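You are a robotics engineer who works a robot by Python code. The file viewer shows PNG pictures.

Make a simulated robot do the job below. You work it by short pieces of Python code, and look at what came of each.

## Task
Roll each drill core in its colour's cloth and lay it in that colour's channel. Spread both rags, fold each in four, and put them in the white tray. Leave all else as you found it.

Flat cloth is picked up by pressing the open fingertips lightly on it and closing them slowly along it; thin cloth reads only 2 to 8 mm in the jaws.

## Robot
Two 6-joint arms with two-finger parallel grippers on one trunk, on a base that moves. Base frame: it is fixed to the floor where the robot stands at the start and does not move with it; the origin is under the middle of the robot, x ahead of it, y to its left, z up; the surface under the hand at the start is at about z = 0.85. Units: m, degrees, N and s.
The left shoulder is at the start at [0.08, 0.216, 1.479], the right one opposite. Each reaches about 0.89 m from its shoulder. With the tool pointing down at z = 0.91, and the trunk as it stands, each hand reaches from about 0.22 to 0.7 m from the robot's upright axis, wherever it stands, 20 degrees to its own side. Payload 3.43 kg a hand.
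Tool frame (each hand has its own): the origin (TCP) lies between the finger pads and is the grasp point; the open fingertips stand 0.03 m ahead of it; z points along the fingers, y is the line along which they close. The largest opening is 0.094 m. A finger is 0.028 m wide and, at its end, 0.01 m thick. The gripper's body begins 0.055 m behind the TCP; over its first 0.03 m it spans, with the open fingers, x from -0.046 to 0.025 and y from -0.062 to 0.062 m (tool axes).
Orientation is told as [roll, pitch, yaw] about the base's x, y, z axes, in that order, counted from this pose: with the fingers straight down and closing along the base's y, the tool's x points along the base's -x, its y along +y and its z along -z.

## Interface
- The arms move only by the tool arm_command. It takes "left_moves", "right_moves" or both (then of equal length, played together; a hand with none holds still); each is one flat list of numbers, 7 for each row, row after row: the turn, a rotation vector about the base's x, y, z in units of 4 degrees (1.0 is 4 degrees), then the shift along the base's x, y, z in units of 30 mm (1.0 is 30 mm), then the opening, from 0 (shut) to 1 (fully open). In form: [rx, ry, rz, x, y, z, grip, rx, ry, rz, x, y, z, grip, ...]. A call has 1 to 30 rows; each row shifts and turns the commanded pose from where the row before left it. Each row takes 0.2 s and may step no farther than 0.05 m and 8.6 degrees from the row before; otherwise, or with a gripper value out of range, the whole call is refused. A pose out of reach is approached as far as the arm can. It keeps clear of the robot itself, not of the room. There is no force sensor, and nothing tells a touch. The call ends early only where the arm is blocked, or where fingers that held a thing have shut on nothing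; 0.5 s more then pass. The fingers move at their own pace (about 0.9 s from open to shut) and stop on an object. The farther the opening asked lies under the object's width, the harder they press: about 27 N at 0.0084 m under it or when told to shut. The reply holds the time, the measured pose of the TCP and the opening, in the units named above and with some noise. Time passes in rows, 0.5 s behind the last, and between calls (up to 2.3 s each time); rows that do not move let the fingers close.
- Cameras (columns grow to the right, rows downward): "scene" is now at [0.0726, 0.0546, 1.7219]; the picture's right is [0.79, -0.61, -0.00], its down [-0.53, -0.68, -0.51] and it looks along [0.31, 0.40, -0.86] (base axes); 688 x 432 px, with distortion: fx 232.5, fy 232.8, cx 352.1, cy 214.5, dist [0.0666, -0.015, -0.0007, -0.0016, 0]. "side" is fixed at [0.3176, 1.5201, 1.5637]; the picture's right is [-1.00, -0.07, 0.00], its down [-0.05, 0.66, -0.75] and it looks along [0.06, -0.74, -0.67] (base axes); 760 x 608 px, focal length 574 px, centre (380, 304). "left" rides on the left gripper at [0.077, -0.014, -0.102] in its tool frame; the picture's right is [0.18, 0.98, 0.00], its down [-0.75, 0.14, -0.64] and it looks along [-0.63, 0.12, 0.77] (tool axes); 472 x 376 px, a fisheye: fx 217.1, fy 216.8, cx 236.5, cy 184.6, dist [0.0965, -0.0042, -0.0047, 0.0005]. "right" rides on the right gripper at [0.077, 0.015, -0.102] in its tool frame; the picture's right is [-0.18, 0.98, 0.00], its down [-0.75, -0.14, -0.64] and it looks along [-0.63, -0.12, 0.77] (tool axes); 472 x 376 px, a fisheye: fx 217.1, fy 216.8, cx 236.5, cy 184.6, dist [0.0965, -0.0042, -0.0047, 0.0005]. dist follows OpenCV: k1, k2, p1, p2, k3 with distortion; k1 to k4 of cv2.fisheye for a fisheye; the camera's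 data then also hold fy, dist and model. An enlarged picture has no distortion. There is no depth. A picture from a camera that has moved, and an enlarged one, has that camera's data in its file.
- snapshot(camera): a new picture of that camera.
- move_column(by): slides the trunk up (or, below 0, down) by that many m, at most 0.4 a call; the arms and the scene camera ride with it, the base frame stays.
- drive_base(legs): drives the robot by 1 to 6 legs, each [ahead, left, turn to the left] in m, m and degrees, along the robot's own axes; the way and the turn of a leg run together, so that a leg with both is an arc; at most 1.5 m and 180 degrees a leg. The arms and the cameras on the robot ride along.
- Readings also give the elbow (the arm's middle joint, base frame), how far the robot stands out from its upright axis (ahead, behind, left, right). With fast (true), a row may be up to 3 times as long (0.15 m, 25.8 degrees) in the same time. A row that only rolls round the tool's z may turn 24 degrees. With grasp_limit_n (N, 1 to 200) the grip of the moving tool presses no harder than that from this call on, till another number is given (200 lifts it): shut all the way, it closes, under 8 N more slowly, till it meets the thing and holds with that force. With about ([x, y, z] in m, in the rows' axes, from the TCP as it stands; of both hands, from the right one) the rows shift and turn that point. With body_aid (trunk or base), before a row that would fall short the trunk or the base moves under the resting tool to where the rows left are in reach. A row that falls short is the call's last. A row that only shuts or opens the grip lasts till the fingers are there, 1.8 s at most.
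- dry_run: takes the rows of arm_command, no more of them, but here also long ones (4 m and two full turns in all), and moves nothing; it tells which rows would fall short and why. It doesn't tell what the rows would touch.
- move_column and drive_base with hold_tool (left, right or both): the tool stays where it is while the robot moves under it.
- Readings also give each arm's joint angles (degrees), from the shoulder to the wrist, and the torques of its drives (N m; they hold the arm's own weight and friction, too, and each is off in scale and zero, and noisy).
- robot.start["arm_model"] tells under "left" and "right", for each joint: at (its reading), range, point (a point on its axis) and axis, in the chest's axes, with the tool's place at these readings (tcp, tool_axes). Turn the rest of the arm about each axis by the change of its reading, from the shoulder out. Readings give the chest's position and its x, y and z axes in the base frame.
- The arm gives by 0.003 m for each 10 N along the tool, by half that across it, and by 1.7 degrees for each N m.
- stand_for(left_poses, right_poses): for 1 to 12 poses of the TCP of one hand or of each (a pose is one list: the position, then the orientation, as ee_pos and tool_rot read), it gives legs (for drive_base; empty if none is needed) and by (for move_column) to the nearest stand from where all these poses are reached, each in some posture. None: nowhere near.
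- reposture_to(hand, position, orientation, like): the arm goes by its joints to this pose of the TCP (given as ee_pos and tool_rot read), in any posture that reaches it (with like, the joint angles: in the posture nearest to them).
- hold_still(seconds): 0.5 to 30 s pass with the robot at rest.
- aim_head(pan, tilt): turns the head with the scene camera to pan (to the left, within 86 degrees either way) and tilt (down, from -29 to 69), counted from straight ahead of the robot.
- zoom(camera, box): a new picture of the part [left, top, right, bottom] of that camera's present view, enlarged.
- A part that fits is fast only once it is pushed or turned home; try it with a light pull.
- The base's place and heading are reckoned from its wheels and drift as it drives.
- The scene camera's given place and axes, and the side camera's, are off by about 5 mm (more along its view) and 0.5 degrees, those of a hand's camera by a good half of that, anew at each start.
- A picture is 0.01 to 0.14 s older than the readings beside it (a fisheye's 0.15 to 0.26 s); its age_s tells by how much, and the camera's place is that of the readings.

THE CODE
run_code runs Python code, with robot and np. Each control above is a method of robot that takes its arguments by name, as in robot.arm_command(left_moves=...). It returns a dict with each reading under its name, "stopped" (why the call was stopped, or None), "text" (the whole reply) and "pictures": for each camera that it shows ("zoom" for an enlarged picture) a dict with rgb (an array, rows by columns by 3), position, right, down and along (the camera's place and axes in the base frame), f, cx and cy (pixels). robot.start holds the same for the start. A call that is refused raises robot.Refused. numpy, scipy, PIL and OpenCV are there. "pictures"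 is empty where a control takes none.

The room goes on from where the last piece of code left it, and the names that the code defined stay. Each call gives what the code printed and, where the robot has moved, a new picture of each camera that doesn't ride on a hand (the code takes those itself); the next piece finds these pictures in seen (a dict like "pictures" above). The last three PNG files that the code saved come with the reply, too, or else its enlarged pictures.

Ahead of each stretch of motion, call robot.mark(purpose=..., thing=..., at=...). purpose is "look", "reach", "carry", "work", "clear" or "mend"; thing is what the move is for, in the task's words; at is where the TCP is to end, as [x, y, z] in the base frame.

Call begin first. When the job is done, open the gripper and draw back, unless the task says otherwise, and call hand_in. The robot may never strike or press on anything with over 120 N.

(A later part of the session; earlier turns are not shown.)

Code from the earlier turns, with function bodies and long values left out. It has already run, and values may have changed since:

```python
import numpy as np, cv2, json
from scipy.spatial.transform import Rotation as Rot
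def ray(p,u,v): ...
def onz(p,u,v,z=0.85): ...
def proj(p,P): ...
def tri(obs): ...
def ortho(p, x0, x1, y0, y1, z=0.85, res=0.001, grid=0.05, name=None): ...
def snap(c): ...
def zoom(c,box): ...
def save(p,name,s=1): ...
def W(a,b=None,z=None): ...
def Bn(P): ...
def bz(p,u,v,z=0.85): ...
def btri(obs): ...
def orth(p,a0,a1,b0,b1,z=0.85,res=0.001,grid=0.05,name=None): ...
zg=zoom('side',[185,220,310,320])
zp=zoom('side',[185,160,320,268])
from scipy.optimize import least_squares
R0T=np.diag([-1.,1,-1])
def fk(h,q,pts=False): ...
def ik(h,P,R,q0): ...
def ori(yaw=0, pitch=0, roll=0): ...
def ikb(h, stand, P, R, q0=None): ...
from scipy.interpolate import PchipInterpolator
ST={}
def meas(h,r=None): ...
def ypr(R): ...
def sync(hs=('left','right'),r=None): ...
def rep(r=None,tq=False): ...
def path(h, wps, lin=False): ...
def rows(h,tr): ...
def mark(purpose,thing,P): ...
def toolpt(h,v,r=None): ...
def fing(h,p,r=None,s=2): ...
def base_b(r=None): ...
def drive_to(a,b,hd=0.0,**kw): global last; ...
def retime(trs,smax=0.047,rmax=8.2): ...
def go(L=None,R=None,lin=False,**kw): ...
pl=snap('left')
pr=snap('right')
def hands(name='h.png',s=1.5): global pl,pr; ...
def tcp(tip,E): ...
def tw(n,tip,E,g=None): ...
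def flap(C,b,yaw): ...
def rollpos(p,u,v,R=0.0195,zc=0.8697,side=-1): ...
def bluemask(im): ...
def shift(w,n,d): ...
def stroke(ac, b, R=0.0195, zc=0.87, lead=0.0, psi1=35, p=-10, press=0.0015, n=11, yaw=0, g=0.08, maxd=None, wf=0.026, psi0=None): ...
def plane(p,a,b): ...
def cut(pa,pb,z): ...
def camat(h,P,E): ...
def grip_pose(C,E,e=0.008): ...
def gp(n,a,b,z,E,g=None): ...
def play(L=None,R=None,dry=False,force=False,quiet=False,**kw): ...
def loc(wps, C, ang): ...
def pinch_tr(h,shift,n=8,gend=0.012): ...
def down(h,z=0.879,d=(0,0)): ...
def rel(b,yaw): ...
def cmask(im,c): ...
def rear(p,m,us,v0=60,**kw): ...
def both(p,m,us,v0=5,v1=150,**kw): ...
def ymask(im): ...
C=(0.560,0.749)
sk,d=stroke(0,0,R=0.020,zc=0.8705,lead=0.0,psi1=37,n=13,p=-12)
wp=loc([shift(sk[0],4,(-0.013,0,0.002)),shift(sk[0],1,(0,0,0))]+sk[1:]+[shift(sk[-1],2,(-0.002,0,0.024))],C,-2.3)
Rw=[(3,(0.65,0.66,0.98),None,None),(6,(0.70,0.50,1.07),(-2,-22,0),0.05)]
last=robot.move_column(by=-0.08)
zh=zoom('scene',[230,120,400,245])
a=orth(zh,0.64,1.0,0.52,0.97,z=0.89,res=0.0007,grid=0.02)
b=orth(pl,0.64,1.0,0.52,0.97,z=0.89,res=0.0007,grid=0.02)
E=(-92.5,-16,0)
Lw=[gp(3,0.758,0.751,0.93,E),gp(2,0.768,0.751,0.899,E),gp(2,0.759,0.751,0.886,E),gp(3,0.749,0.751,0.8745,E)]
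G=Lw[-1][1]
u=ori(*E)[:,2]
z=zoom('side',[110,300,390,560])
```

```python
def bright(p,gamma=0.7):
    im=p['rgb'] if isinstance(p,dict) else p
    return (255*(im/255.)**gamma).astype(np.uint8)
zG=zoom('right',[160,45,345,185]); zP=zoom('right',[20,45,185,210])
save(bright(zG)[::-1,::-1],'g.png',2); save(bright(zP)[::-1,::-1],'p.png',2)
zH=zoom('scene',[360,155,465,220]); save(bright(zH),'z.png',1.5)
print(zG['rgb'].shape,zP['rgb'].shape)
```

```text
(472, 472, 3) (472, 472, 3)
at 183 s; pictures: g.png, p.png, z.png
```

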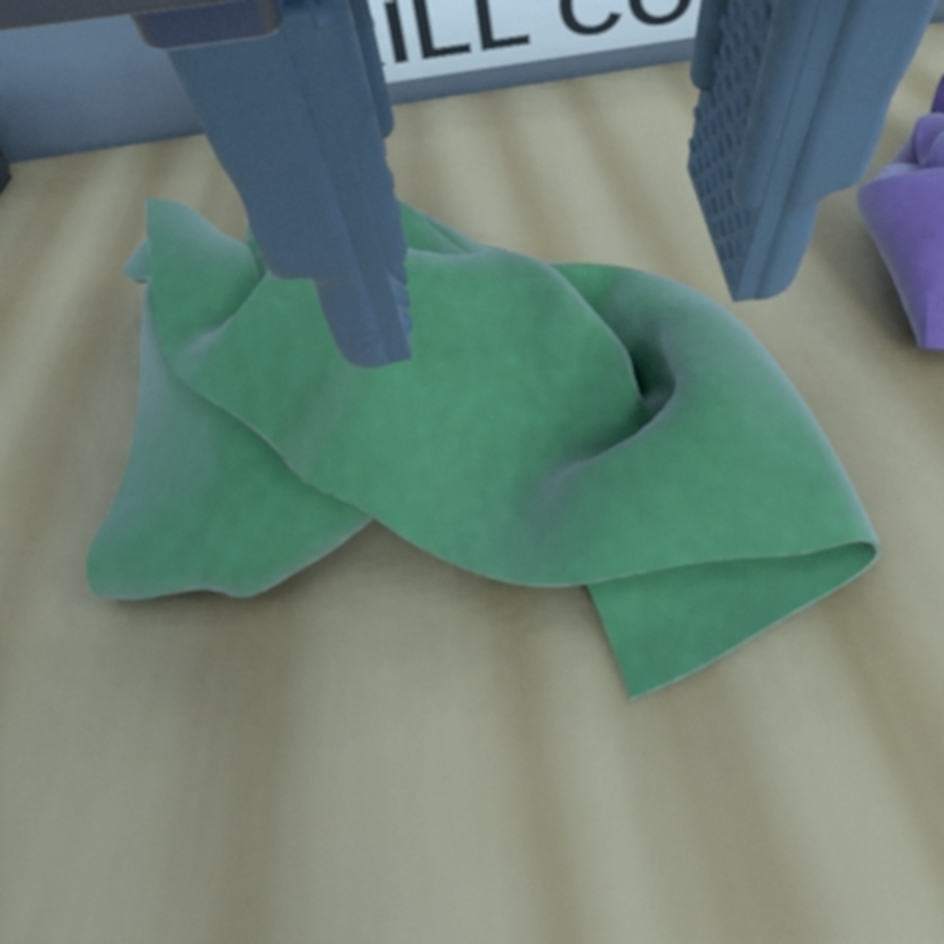

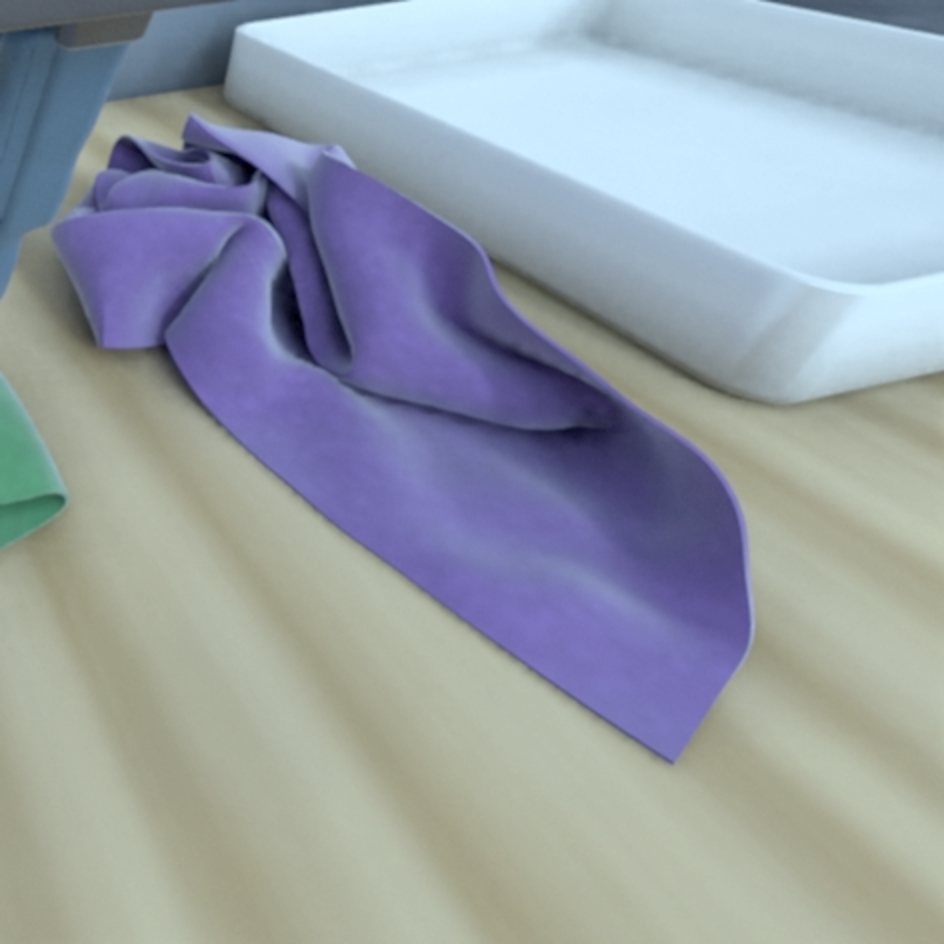

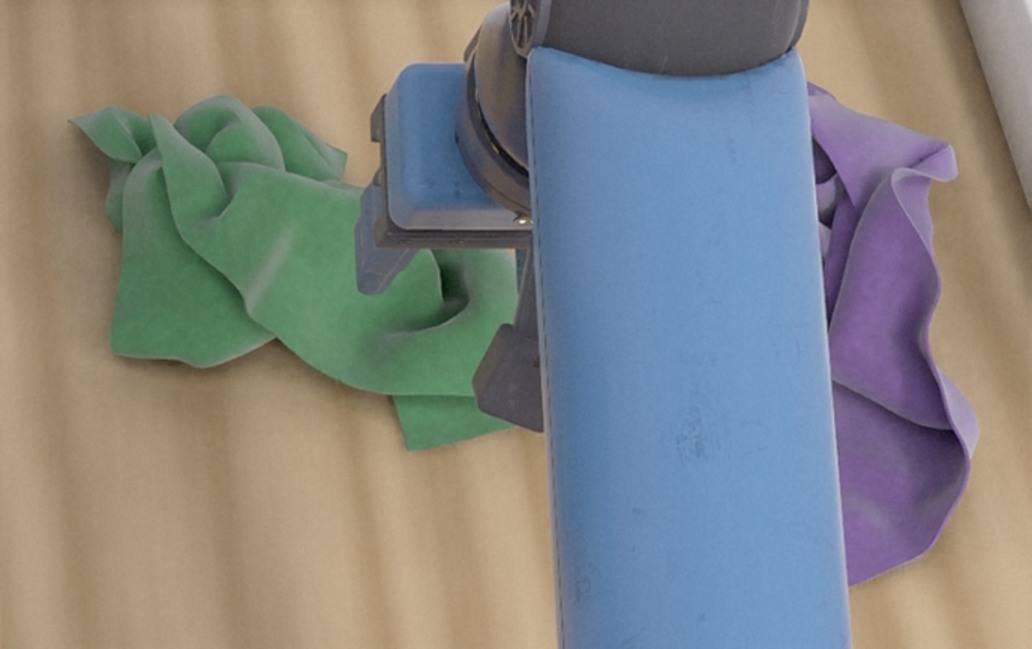

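```python
def fl(u,v,s=2,n=472): return (n-1-((u+.5)/s-.5),n-1-((v+.5)/s-.5))
def un(u,v,s): return ((u+.5)/s-.5,(v+.5)/s-.5)
# side camera, shifted into the present odometry frame by the box corners and flat points
def shifted(p,ang,da,db,c=(0.7,0.6)):
    Rz=Rot.from_euler('z',ang,degrees=True).as_matrix(); q=dict(p); c=np.array([c[0],c[1],0])
    q['position']=W(Rz@(Bn(p['position'])-c)+c+[da,db,0])
    for k in ('right','down','along'): q[k]=Rz@np.array(p[k])
    return q
A_r=bz(zG,*fl(632,698),0.8515); A_s=bz(zg,667,233,0.8515); A_h=bz(zH,*un(408,450,1.5),0.8515)
P_r=bz(zP,*fl(673,763),0.8515); P_s=bz(zp,735,290,0.8515)
print(A_r,A_s,A_h,P_r,P_s)
print('box corner',bz(pl,298/1.5,146/1.5,0.85),bz(pl,304/1.5,176/1.5,0.89))
SIDE=dict(ang=-2.3,da=-0.005,db=-0.034)
sg=shifted(zg,**SIDE); sp=shifted(zp,**SIDE); print(bz(sg,667,233,0.8515),bz(sp,735,290,0.8515))
hem=[((632,698),(667,233),(408,450)),((877,548),(610,100),None),((300,478),(535,305),(250,312)),((185,365),(460,308),(182,230)),((148,200),(272,318),(150,117))]
pts=[]
for a,b,c in hem:
    obs=[(zG,*fl(*a)),(sg,*b)]+([(zH,*un(*c,1.5))] if c else []); X,e=btri(obs); pts.append(X); print(X,e)
print('corner C',btri([(sg,119,574),(zH,*un(68,120,1.5))]))
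print(np.linalg.norm(np.diff(pts,axis=0),axis=1).sum())
```

```text
[0.7066 0.343  0.8515] [0.7202 0.3915 0.8515] [0.7047 0.348  0.8515] [0.6324 0.1847 0.8515] [0.6509 0.2278 0.8515]
box corner [0.6907 0.5706 0.85  ] [0.6859 0.5718 0.89  ]
[0.7069 0.3569 0.8515] [0.631  0.1961 0.8515]
[0.7082 0.345  0.8449] [0.0031 0.003  0.0016]
[0.7158 0.2842 0.8612] [0.0032 0.0032]
[0.7597 0.4104 0.8758] [0.0029 0.0041 0.0018]
[0.7842 0.4364 0.8984] [0.004  0.0042 0.0046]
[0.8372 0.4475 0.9146] [0.0023 0.0022 0.0016]
corner C (array([0.8953, 0.4767, 0.852 ]), array([0.0019, 0.0019]))
0.29661128988373253
at 183 s; pictures: none, as the robot has not moved
```

```python
a=orth(zG,0.66,0.82,0.25,0.43,z=0.8515,res=0.0003,grid=0.02); b=orth(zG,0.66,0.82,0.25,0.43,z=0.865,res=0.0003,grid=0.02)
save(bright(np.hstack([a,b])),'o.png')
for uv in [(585,585),(680,563),(780,556),(860,543)]:
    print(uv,[bz(zG,*fl(*uv),z) for z in (0.852,0.86,0.87)])
zq=zoom('side',[245,225,305,275]); save(zq,'z.png')
```

```text
(585, 585) [array([0.7339, 0.3468, 0.852 ]), array([0.7283, 0.3475, 0.86  ]), array([0.7214, 0.3484, 0.87  ])]
(680, 563) [array([0.7335, 0.3237, 0.852 ]), array([0.728 , 0.3253, 0.86  ]), array([0.7211, 0.3273, 0.87  ])]
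(780, 556) [array([0.7291, 0.3005, 0.852 ]), array([0.7237, 0.303 , 0.86  ]), array([0.7171, 0.3061, 0.87  ])]
(860, 543) [array([0.7273, 0.281 , 0.852 ]), array([0.7221, 0.2843, 0.86  ]), array([0.7155, 0.2884, 0.87  ])]
at 183 s; pictures: o.png, z.png
```

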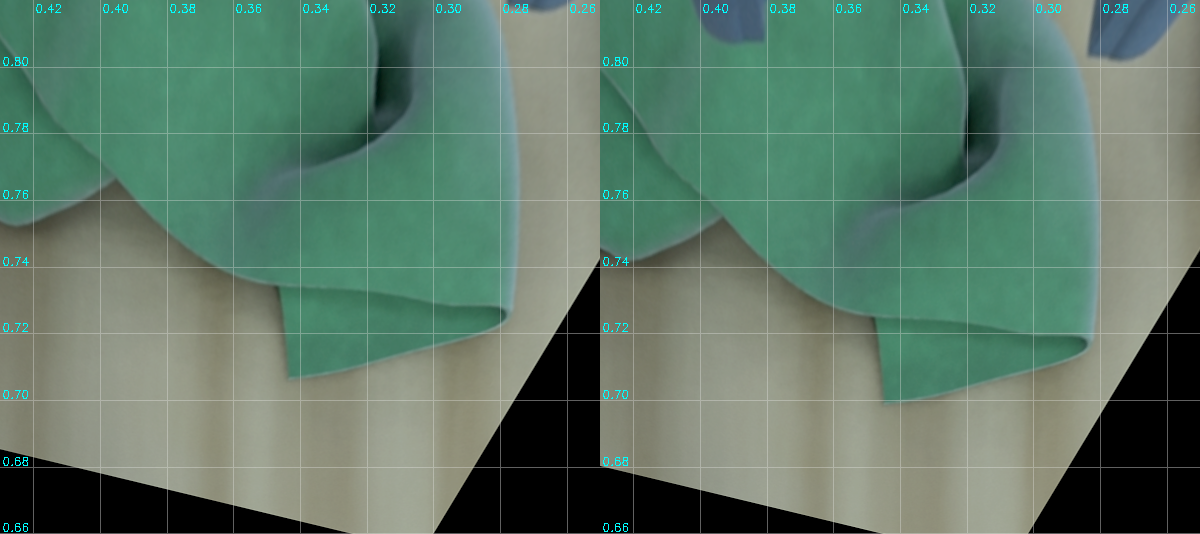

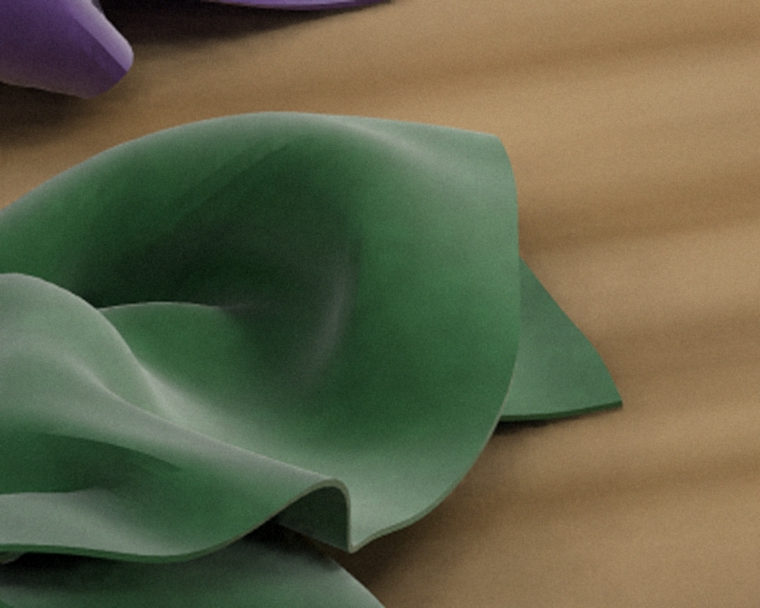

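```python
def oriz(az,pitch,spin=0,roll=0):
    # tool leaning by pitch in the direction az, spun about its own axis
    E=ypr(Rot.from_euler('z',az,degrees=True).as_matrix()@ori(spin,pitch,roll)); return E
Bt=np.array([0.837,0.4475,0.9146]); az=18
fw=np.array([np.cos(np.radians(az)),np.sin(np.radians(az)),0])
EB=oriz(az,-42); uB=ori(*EB)[:,2]
T=Bt-0.010*fw+[0,0,-0.011]
print(EB,ikb('right',(0.048,0.583,1.399,-2.7),tcp(T,EB),ori(*EB)))
mark('reach','raised corner of the green rag',tcp(T,EB))
go([(7,(0.52,0.72,1.0),(-50,-25,0),0.05)],[tw(7,T-0.045*uB,EB,0.04)])
zG2=zoom('right',[170,90,330,230]); save(bright(zG2)[::-1,::-1],'g.png',2)
zq=zoom('side',[190,210,330,322]); save(zq,'z.png')
```

```text
[ 23.61603489 -39.52248781  15.54870241] (array([ -6.,  37.,   0.,  51.,  13., -47., -20.]), np.float64(0.0))
left P [0.5201 0.7201 0.9992] ypr [-49.9 -24.9  -0.1] open 0.05 err mm [ 0.1  0.1 -0.8] q [-11.4, -2.3, 0.0, 126.9, -5.9, -100.3, -38.1]
right P [0.7795 0.4281 0.9589] ypr [ 23.9 -39.7  15.7] open 0.0395 err mm [-0.3 -0.8 -0.4] q [-5.0, 29.6, 0.0, 68.7, 12.4, -57.7, -18.5]
t 184.8 stopped None chest [0.048 0.583 1.399]
at 185 s; pictures: scene, side, g.png, z.png
```

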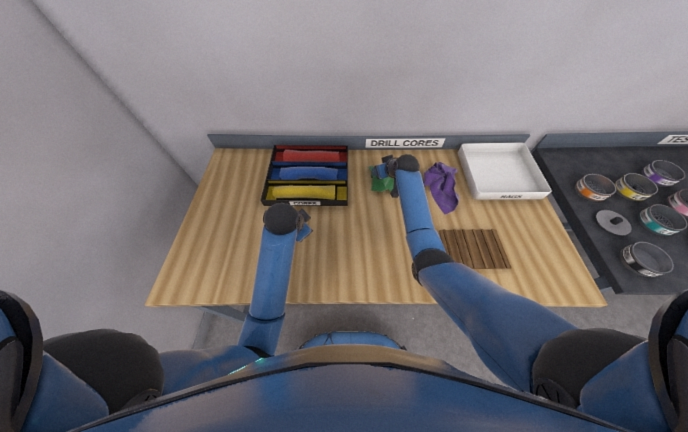

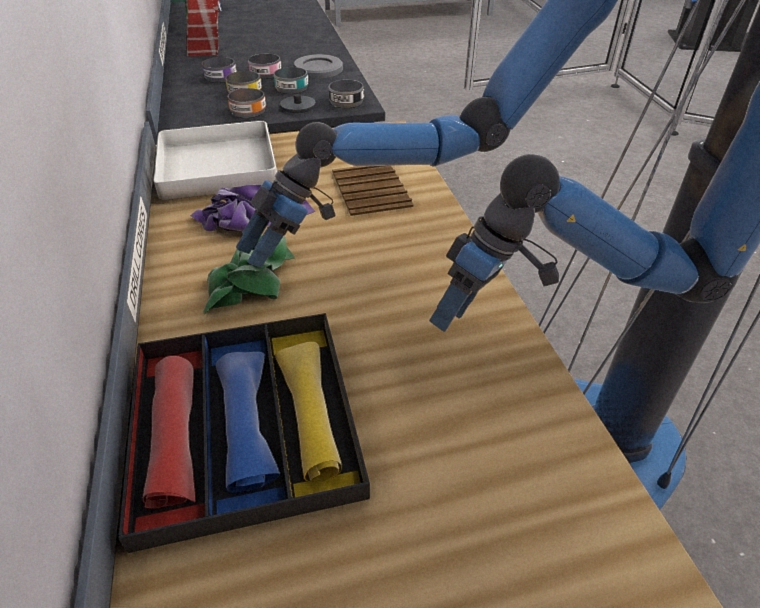

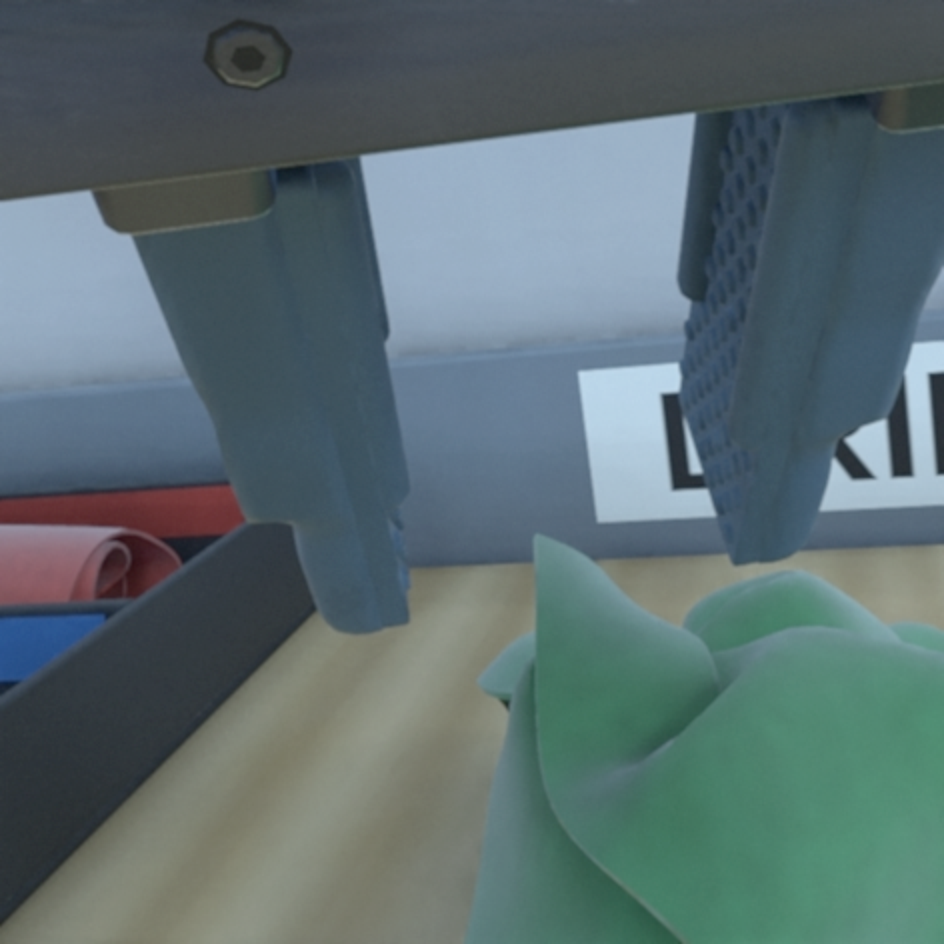

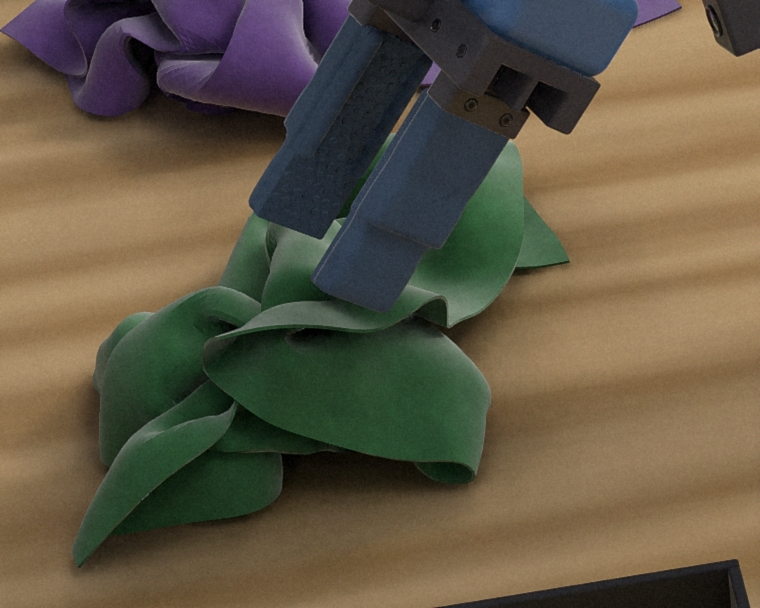

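```python
w=last['right_opening']/2
def fitside(p,obs,ang=-2.3):
    def f(x):
        q=shifted(p,ang,x[0],x[1]); return np.concatenate([proj(q,P)[0]-uv for P,uv in obs])
    s=least_squares(f,[0,-0.03]); return s.x,s.fun.round(1)
obs=[(toolpt('right',(-0.014,w+0.009,0.029)),(312,282)),(toolpt('right',(0.014,w+0.009,0.029)),(385,312)),(toolpt('right',(-0.014,-w,0.029)),(250,208)),(toolpt('right',(0.014,-w,0.029)),(320,238))]
x,r=fitside(zq,obs); print(x,r); SIDE=dict(ang=-2.3,da=x[0],db=x[1])
sq=shifted(zq,**SIDE); sg=shifted(zg,**SIDE)
print(btri([(zG2,*fl(538,534)),(zG,*fl(148,200))]),btri([(zG2,*fl(538,534)),(sq,216,338)]),btri([(zG2,*fl(538,534)),(zG,*fl(148,200)),(sq,216,338)]))
print('A',bz(sq,569,262,0.8515))
```

```text
[-0.00655726 -0.04229337] [ 2.3  2.9 -4.  -3.6  2.8  3.2 -1.2 -2.4]
(array([0.827 , 0.4428, 0.9218]), array([0.0011, 0.0011])) (array([0.8338, 0.446 , 0.9191]), array([0.0008, 0.0008])) (array([0.8337, 0.445 , 0.9184]), array([0.0015, 0.0012, 0.0008]))
A [0.705  0.3484 0.8515]
at 185 s; pictures: none, as the robot has not moved
```

```python
Bt=np.array([0.8335,0.445,0.919]); T=Bt-0.009*fw+[0,-0.002,-0.0125]
go(R=[tw(4,T,EB,None),tw(1,T,EB,0.0),tw(2,T,EB,0.0)])
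hands()
assert last['right_opening']>0.0008
EH=oriz(15,-68)
mark('carry','green rag',tcp((0.64,0.47,1.31),EH))
go(R=[tw(4,T+[-0.02,-0.005,0.10],EB),tw(5,(0.73,0.45,1.20),oriz(16,-55)),tw(6,(0.64,0.47,1.31),EH)])
last=robot.hold_still(seconds=0.5)
hands('h2.png'); z=zoom('side',[220,0,480,290]); save(z,'z.png'); zh=zoom('scene',[330,90,480,260]); save(zh,'z2.png')
```

```text
left P [0.5201 0.7201 0.9993] ypr [-49.9 -24.9  -0.1] open 0.05 err mm [ 0.1  0.1 -0.7] q [-11.5, -2.2, 0.0, 126.9, -6.0, -100.3, -38.1]
right P [0.8052 0.4336 0.9287] ypr [ 23.8 -39.8  15.8] open 0.0024 err mm [-0.6 -0.4 -0.1] q [-5.4, 35.4, 0.0, 53.3, 13.7, -48.3, -20.7]
t 187.0 stopped None chest [0.048 0.583 1.399]
left P [0.5195 0.7202 0.9996] ypr [-49.9 -24.9  -0.1] open 0.05 err mm [-0.5  0.2 -0.4] q [-11.5, -2.3, 0.0, 127.0, -6.0, -100.4, -38.1]
right P [0.6126 0.4621 1.3214] ypr [ 35.7 -63.8  32.7] open 0.0024 err mm [-0.6 -0.7  0.2] q [-11.7, 28.4, 0.0, 138.2, 5.4, -98.4, -1.5]
t 190.4 stopped None chest [0.048 0.583 1.399]
at 192 s; pictures: scene, side, h2.png, z.png, z2.png
```

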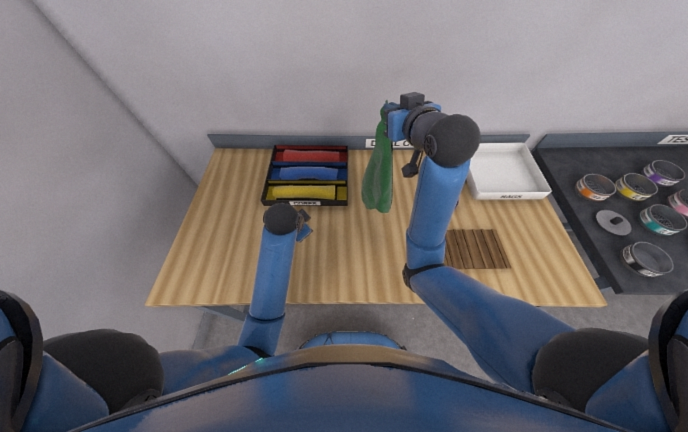

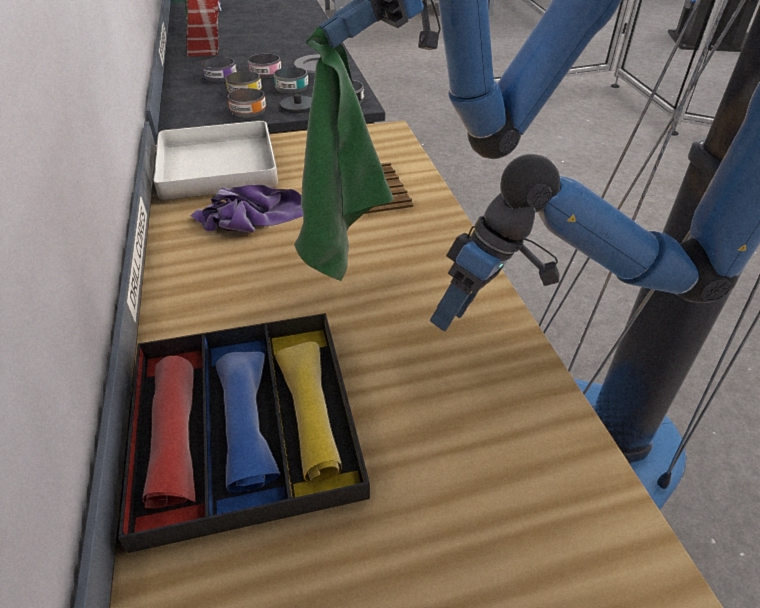

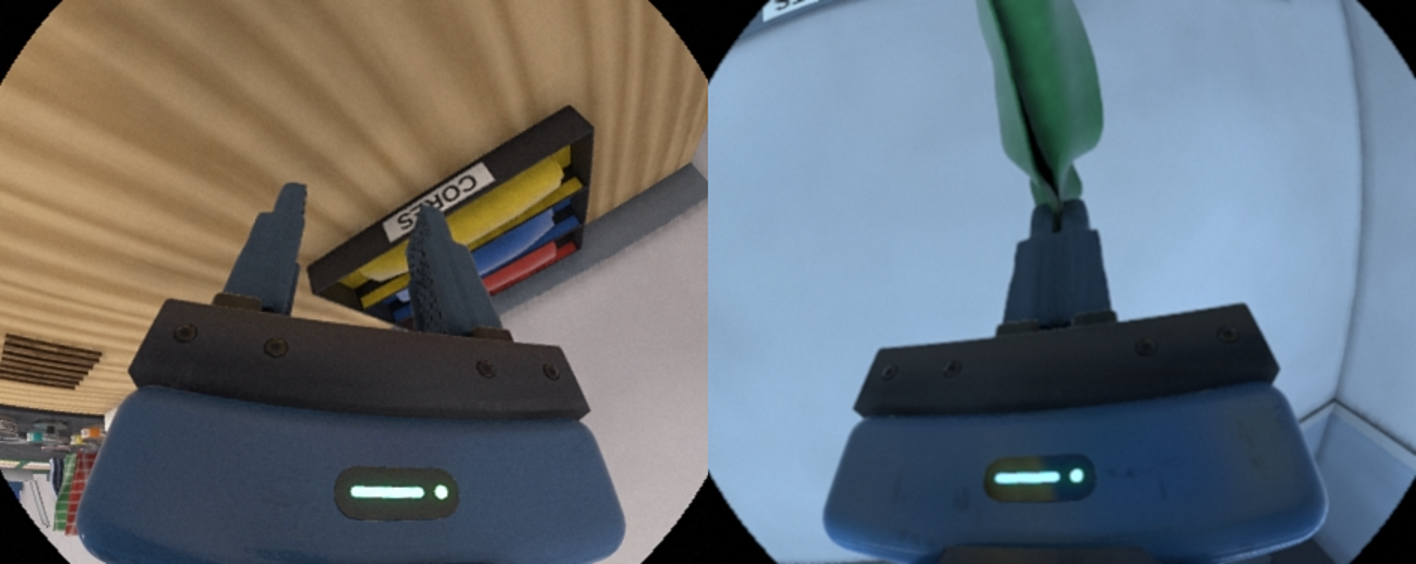

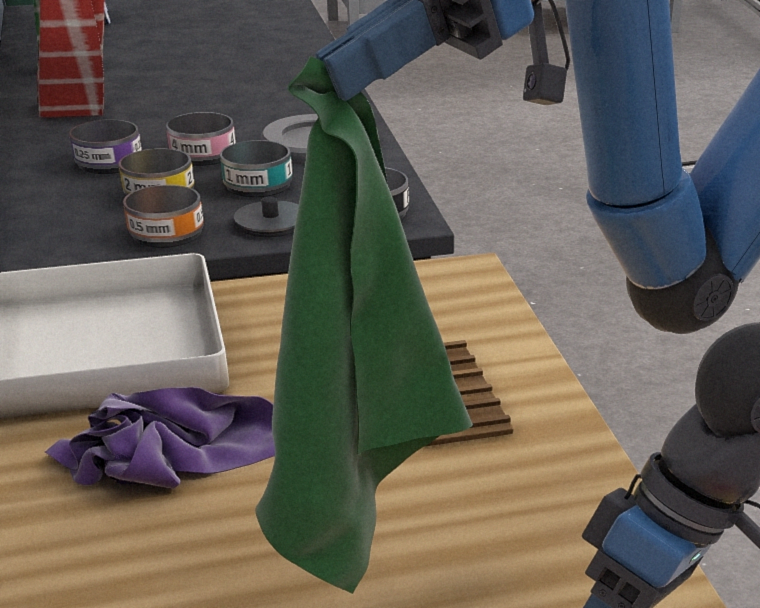

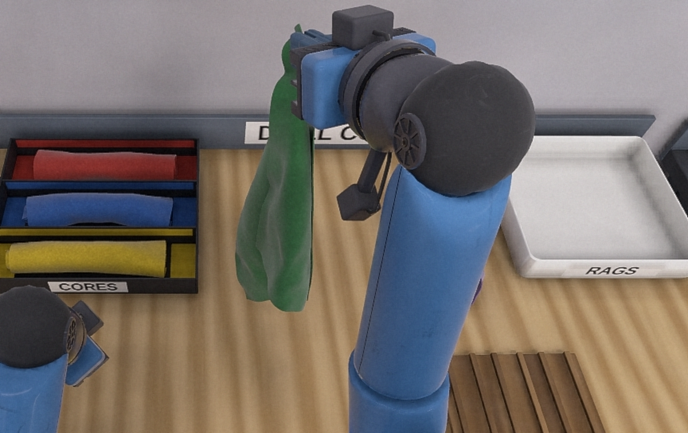

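```python
z1=zoom('side',[280,140,420,290]); save(bright(z1,0.55),'z.png',1.3); z2=zoom('scene',[350,160,410,220]); save(bright(z2,0.55),'z2.png',1.3)
z3=zoom('side',[290,15,390,115]); save(bright(z3,0.55),'z3.png')
print(z1['rgb'].shape,z2['rgb'].shape)
```

```text
(608, 760, 3) (433, 688, 3)
at 195 s; pictures: z.png, z2.png, z3.png
```

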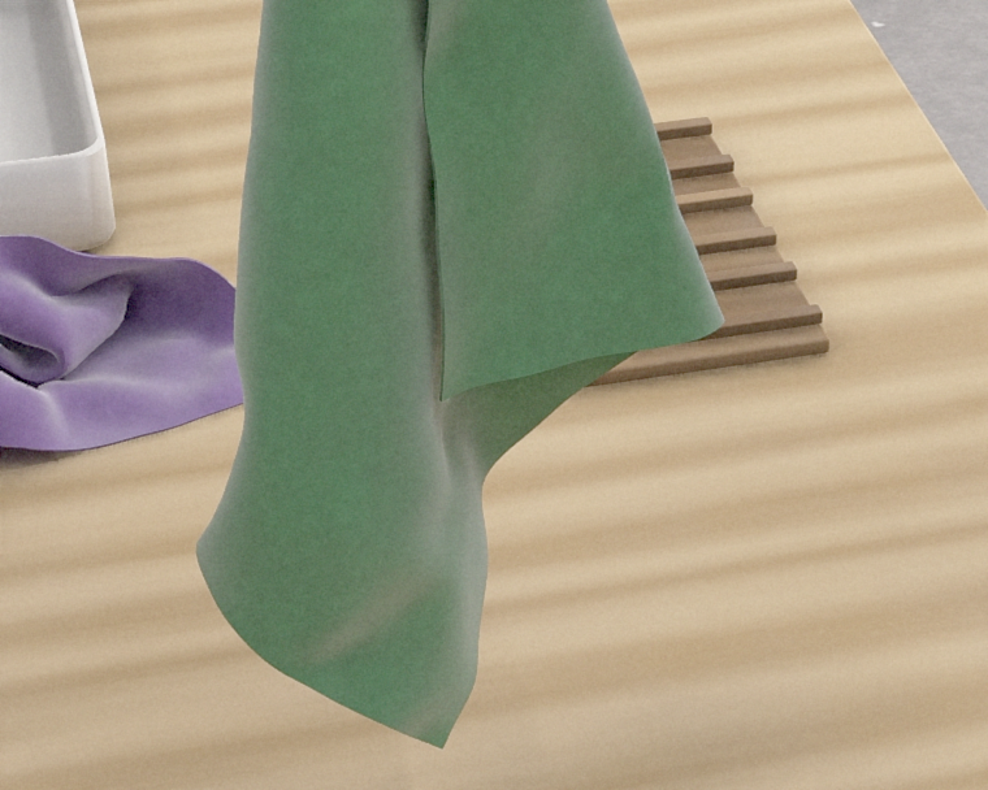

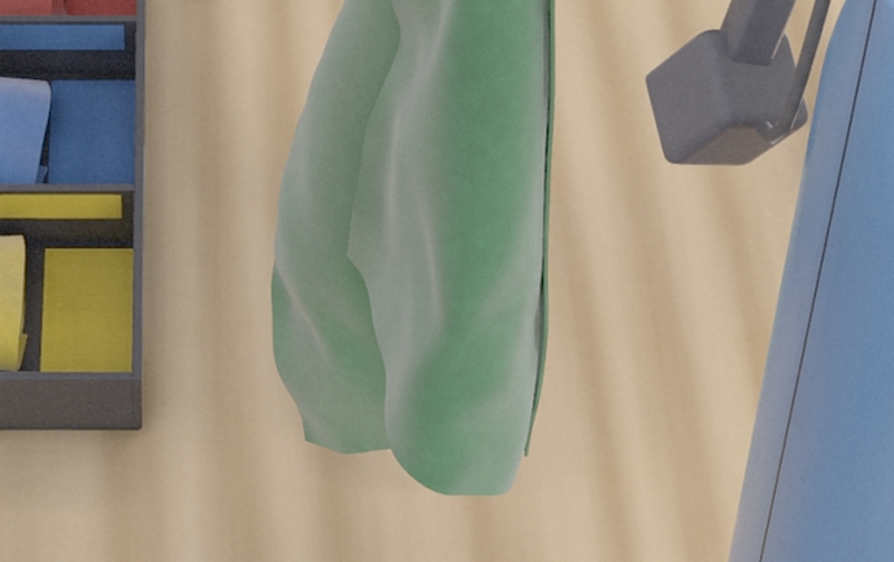

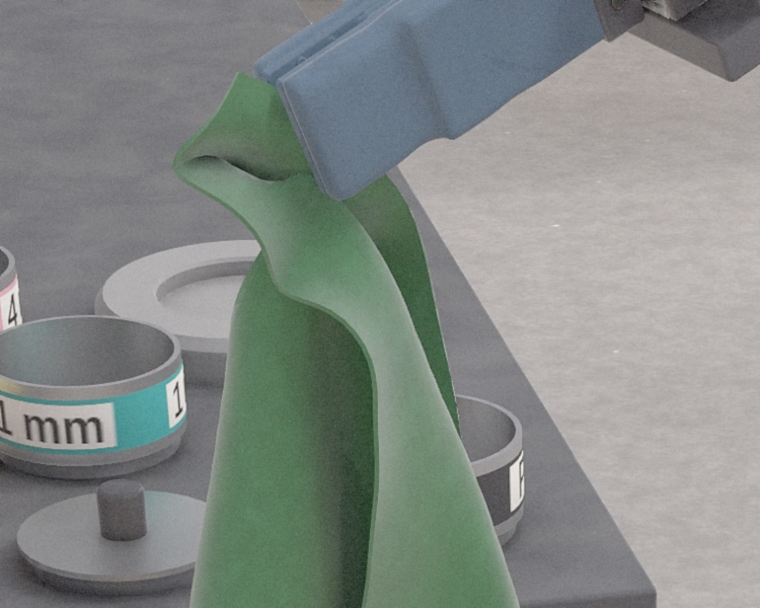

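```python
s1=shifted(z1,**SIDE)
def T2(a,b): return btri([(s1,*un(*a,1.3)),(z2,*un(*b,1.3))])
print('A',T2((442,400),(348,255)))
print('lobe',T2((722,322),(470,493)))
print('D',T2((443,748),(306,441)))
def epi(p1,uv,p2,pts):
    # best match along a polyline in the second picture
    pts=np.array(pts,float); best=None
    for i in range(len(pts)-1):
        for t in np.linspace(0,1,20):
            q=pts[i]*(1-t)+pts[i+1]*t; X,e=btri([(p1,*uv),(p2,*q)])
            if best is None or e[0]<best[1]: best=(X,e[0],q)
    return best
hemH=[un(*q,1.3) for q in [(397,0),(400,40),(380,90),(362,150),(348,255),(368,290),(383,360),(388,440),(410,478),(445,494),(505,494),(520,465)]]
for q in [(425,80),(436,200),(440,300),(442,400),(500,382),(560,370),(640,350),(700,336)]:
    print(q,epi(s1,un(*q,1.3),z2,hemH))
o,d=ray(z2,*un(527,455,1.3)); o=Bn(o); d=Bn(d)
for zz in (0.99,1.0,1.02,1.04): P=o+d*(zz-o[2])/d[2]; print('C?',P.round(3),np.linalg.norm(P-[0.64,0.47,1.31]).round(3))
```

```text
A (array([0.6356, 0.4971, 1.0332]), array([0.0009, 0.0009]))
lobe (array([0.5348, 0.4661, 1.028 ]), array([0.0016, 0.0016]))
D (array([0.6447, 0.5058, 0.8999]), array([0.0005, 0.0005]))
(425, 80) (array([0.6343, 0.4881, 1.1399]), np.float64(0.0), array([307.57692308,  30.65384615]))
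(436, 200) (array([0.6341, 0.4947, 1.1033]), np.float64(0.0002), array([284.9048583 ,  93.40688259]))
(440, 300) (array([0.6354, 0.4969, 1.0704]), np.float64(0.0004), array([274.94534413, 140.77530364]))
(442, 400) (array([0.6364, 0.4973, 1.0341]), np.float64(0.0), array([268.1437247 , 191.78744939]))
(500, 382) (array([0.6162, 0.4921, 1.0341]), np.float64(0.0002), array([283.56882591, 225.79554656]))
(560, 370) (array([0.5958, 0.4904, 1.0338]), np.float64(0.0), array([291.46356275, 262.63765182]))
(640, 350) (array([0.556 , 0.4451, 1.007 ]), np.float64(0.0), array([395.63360324, 365.79554656]))
(700, 336) (array([0.5487, 0.4906, 1.0384]), np.float64(0.0), array([301.90890688, 344.5       ]))
C? [0.575 0.436 0.99 ] 0.328
C? [0.569 0.438 1.   ] 0.32
C? [0.556 0.442 1.02 ] 0.303
C? [0.543 0.447 1.04 ] 0.288
at 195 s; pictures: none, as the robot has not moved
```

```python
def R3(az,pitch,spin): return Rot.from_euler('ZYZ',[az,pitch,spin],degrees=True).as_matrix()@R0T
def dec(R,hint):
    import warnings
    with warnings.catch_warnings():
        warnings.simplefilter('ignore'); a,b,c=Rot.from_matrix(R@R0T.T).as_euler('ZYZ',degrees=True)
    wr=lambda x,h: x+360*round((h-x)/360)
    if b<1.5:
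        az=hint[0]; return np.array([az,0,wr(a+c-az,hint[2])])
    c1=np.array([wr(a,hint[0]),b,wr(c,hint[2])]); c2=np.array([wr(a+180,hint[0]),-b,wr(c-180,hint[2])])
    return c1 if abs(c1[0]-hint[0])<abs(c2[0]-hint[0]) else c2
PAR={}
def tipof(h): return ST[h]['P']+ST[h]['R']@[0,0,0.03]
def path3(h,wps,lin=False):
    # waypoints: (rows, fingertip point, (azimuth, pitch, spin), opening)
    s=ST[h]; hint=next((w[2] for w in wps if w[2] is not None),PAR.get(h,(0,0,0)))
    if h in PAR and Rot.from_matrix(R3(*PAR[h])@s['R'].T).magnitude()<0.03: e0=np.array(PAR[h],float)
    else: e0=dec(s['R'],hint)
    T=[0]; Ps=[tipof(h)]; Es=[e0]; Gs=[s['g']]
    for n,P,E,g in wps:
        T.append(T[-1]+n); Ps.append(Ps[-1] if P is None else np.array(P,float)); Es.append(Es[-1] if E is None else np.array(E,float)); Gs.append(Gs[-1] if g is None else g)
    t=np.arange(1,T[-1]+1)
    def ip(A):
        A=np.array(A)
        if lin: return np.stack([np.interp(t,T,A[:,k]) for k in range(A.shape[1])],1)
        return PchipInterpolator([-1]+T+[T[-1]+1],np.vstack([A[:1],A,A[-1:]]))(t)
    Pp=ip(Ps); Ep=ip(Es); Gp=np.interp(t,T,Gs); out=[]
    for i in range(len(t)):
        R=R3(*Ep[i]); out.append((Pp[i]-R@[0,0,0.03],R,Gp[i]))
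    return out,Es[-1]
def go3(L=None,R=None,lin=False,**kw):
    pp={h:path3(h,w,lin) for h,w in (('left',L),('right',R)) if w}
    trs={h:v[0] for h,v in pp.items()}
    if not kw.get('fast'): trs=retime(trs)
    r=play(trs.get('left'),trs.get('right'),**kw)
    if not kw.get('dry'):
        for h in pp: PAR[h]=pp[h][1]
    return r
def jpath(h,wps,stand=None):
    # joint angles along a path, by my own model
    a,b,hd=base_b(); stand=stand or (a,b,Bn(last['chest position'])[2],hd); q=last[h+'_joint angles']
    tr=path3(h,wps)[0]
    for i,(P,R,g) in enumerate(tr):
        q,e=ikb(h,stand,P,R,q)
        if i%3==2 or i==len(tr)-1 or e>0.002: print(h,i,q,e)
print(dec(ST['left']['R'],(0,-25,-50)),dec(ST['right']['R'],(15,-68,0)))
ES=(-40,-130,-90); uS=R3(*ES)[:,2]
Lw=[(8,(0.50,0.66,1.0),(-25,-75,-72),0.05),(8,np.array([0.570,0.547,1.11])-0.085*uS,ES,0.05)]
Rw=[(14,(0.60,0.54,1.37),(55,-68,0),None)]
jpath('left',Lw); jpath('right',Rw)
go3(Lw,Rw,dry=True)
```

```text
[  0. -25. -50.] [ 15. -68.   0.]
left 2 [-14. -11.   0. 132.  -6. -85. -46.] 0.0
left 5 [-14. -27.   0. 133.   2. -46. -68.] 0.0
left 8 [ -10.  -31.    0.  122.   60.  -16. -135.] 0.0
left 9 [ -10.  -30.    0.  118.   94.  -18. -172.] 0.0064
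left 10 [  -9.  -28.    0.  118.   94.  -22. -172.] 0.0338
left 11 [  -9.  -26.    0.  118.   94.  -24. -172.] 0.0607
left 12 [ -10.  -23.    0.  118.   94.  -26. -172.] 0.0851
left 13 [ -10.  -22.    0.  117.   95.  -27. -172.] 0.1049
left 14 [ -11.  -20.    0.  117.   95.  -27. -172.] 0.1181
left 15 [ -11.  -20.    0.  117.   95.  -26. -172.] 0.123
right 2 [ -10.   30.    0.  138.   12. -100.   -3.] 0.0
right 5 [  -7.   33.    0.  137.   25. -103.   -5.] 0.0
right 8 [  -4.   37.    0.  134.   40. -105.   -6.] 0.0
right 11 [  -3.   41.    0.  130.   50. -106.   -8.] 0.0
right 13 [  -2.   41.    0.  129.   53. -106.   -8.] 0.0
left rows 18 max step 0.0123 max turn 8.1
right rows 18 max step 0.0085 max turn 4.0
left hand would fall short: row 12, 13, 14, 15, 16, 17 (row 12: joint 6 at its end (1 is at the shoulder); short by 0.006 m and 6.0 degrees; another posture of the arm reaches the last pose; with body_aid the robot looks for a place from which the rows are in reach)
at 195 s; pictures: scene, side
```

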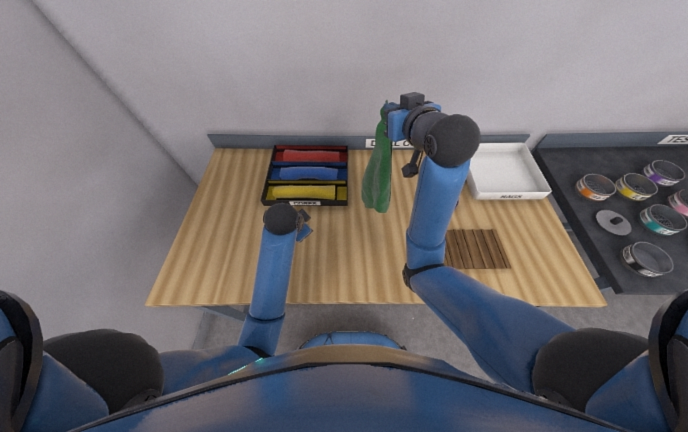

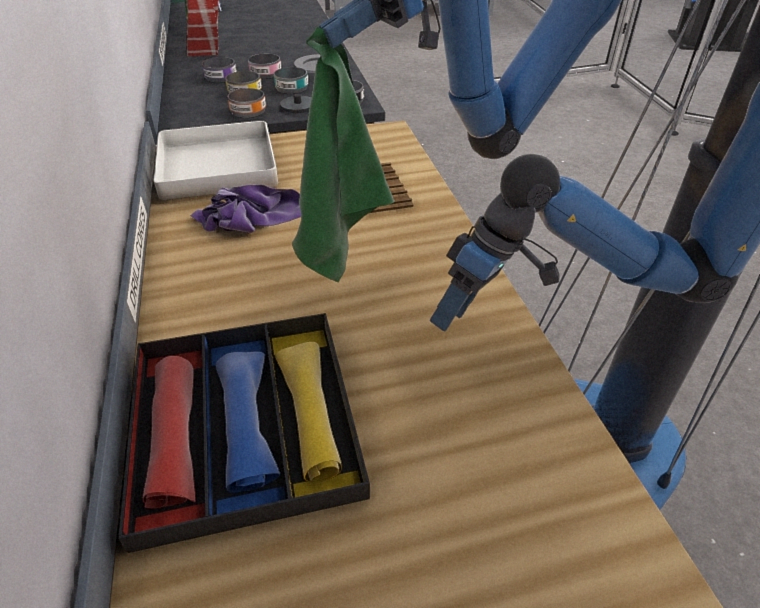

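```python
ES=(-42,-128,90); uS=R3(*ES)[:,2]
Lw=[(8,(0.51,0.66,1.0),(-42,-75,15),0.05),(9,np.array([0.590,0.547,1.11])-0.085*uS,ES,0.05)]
Rw=[(14,(0.62,0.54,1.37),(53,-68,0),None)]
jpath('left',Lw)
go3(Lw,Rw,dry=True)
```

```text
left 2 [-10. -11.   0. 132.   0. -84. -36.] 0.0
left 5 [  3. -23.   0. 130.  37. -58. -46.] 0.0
left 8 [  6. -25.   0. 119.  75. -47. -52.] 0.0
left 11 [ -3. -21.   0. 104. 121. -42. -62.] 0.0
left 14 [-12. -12.   0.  87. 152. -54. -63.] 0.0
left 16 [-14.  -9.   0.  83. 157. -59. -61.] 0.0
left rows 23 max step 0.0085 max turn 7.9
right rows 23 max step 0.0062 max turn 2.9
every row is in reach
at 195 s; pictures: scene, side
```

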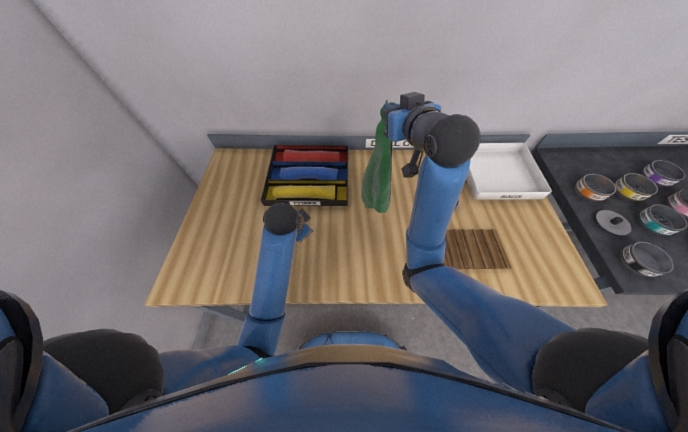

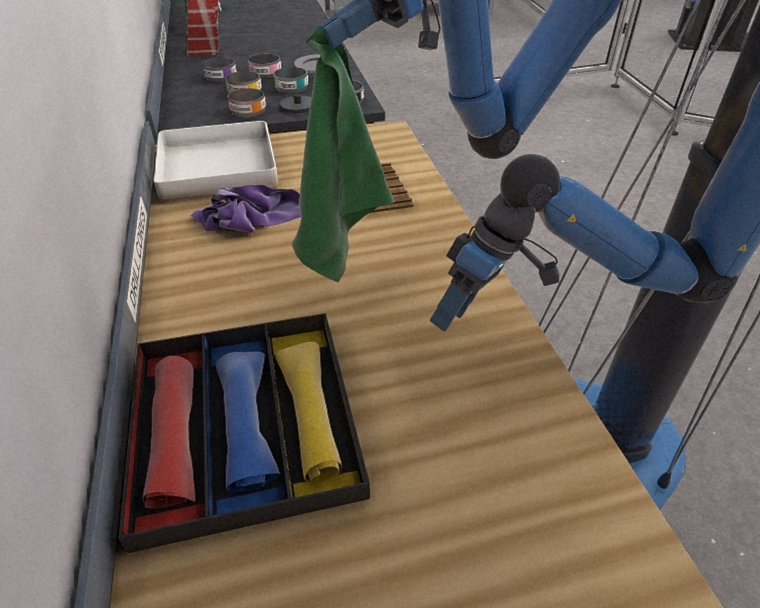

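```python
ES=(-48,-128,90); uS=R3(*ES)[:,2]
Lw=[(8,(0.51,0.67,1.02),(-44,-75,15),0.05),(9,np.array([0.592,0.549,1.128])-0.08*uS,ES,0.05)]
Rw=[(13,(0.62,0.54,1.385),(52,-68,0),None)]
mark('reach','second corner of the green rag',np.array([0.592,0.549,1.128])-0.03*uS)
go3(Lw,Rw)
hands(); z1=zoom('side',[290,60,500,330]); save(bright(z1,0.6),'z.png',1.3); z2=zoom('scene',[310,140,410,240]); save(bright(z2,0.6),'z2.png',1.3)
```

```text
left P [0.5336 0.6142 1.0598] ypr [ -29.1  -31.8 -136.3] open 0.05 err mm [-0.4  0.7 -0.5] q [-9.1, -7.3, 0.0, 85.6, 147.4, -60.2, -48.2]
right P [0.6026 0.5177 1.3961] ypr [ 73.4 -34.9  62.6] open 0.0024 err mm [-0.2 -0.4 -0.1] q [-3.4, 44.5, 0.0, 126.4, 48.6, -106.3, -7.3]
t 199.9 stopped None chest [0.048 0.583 1.399]
at 200 s; pictures: scene, side, h.png, z.png, z2.png
```

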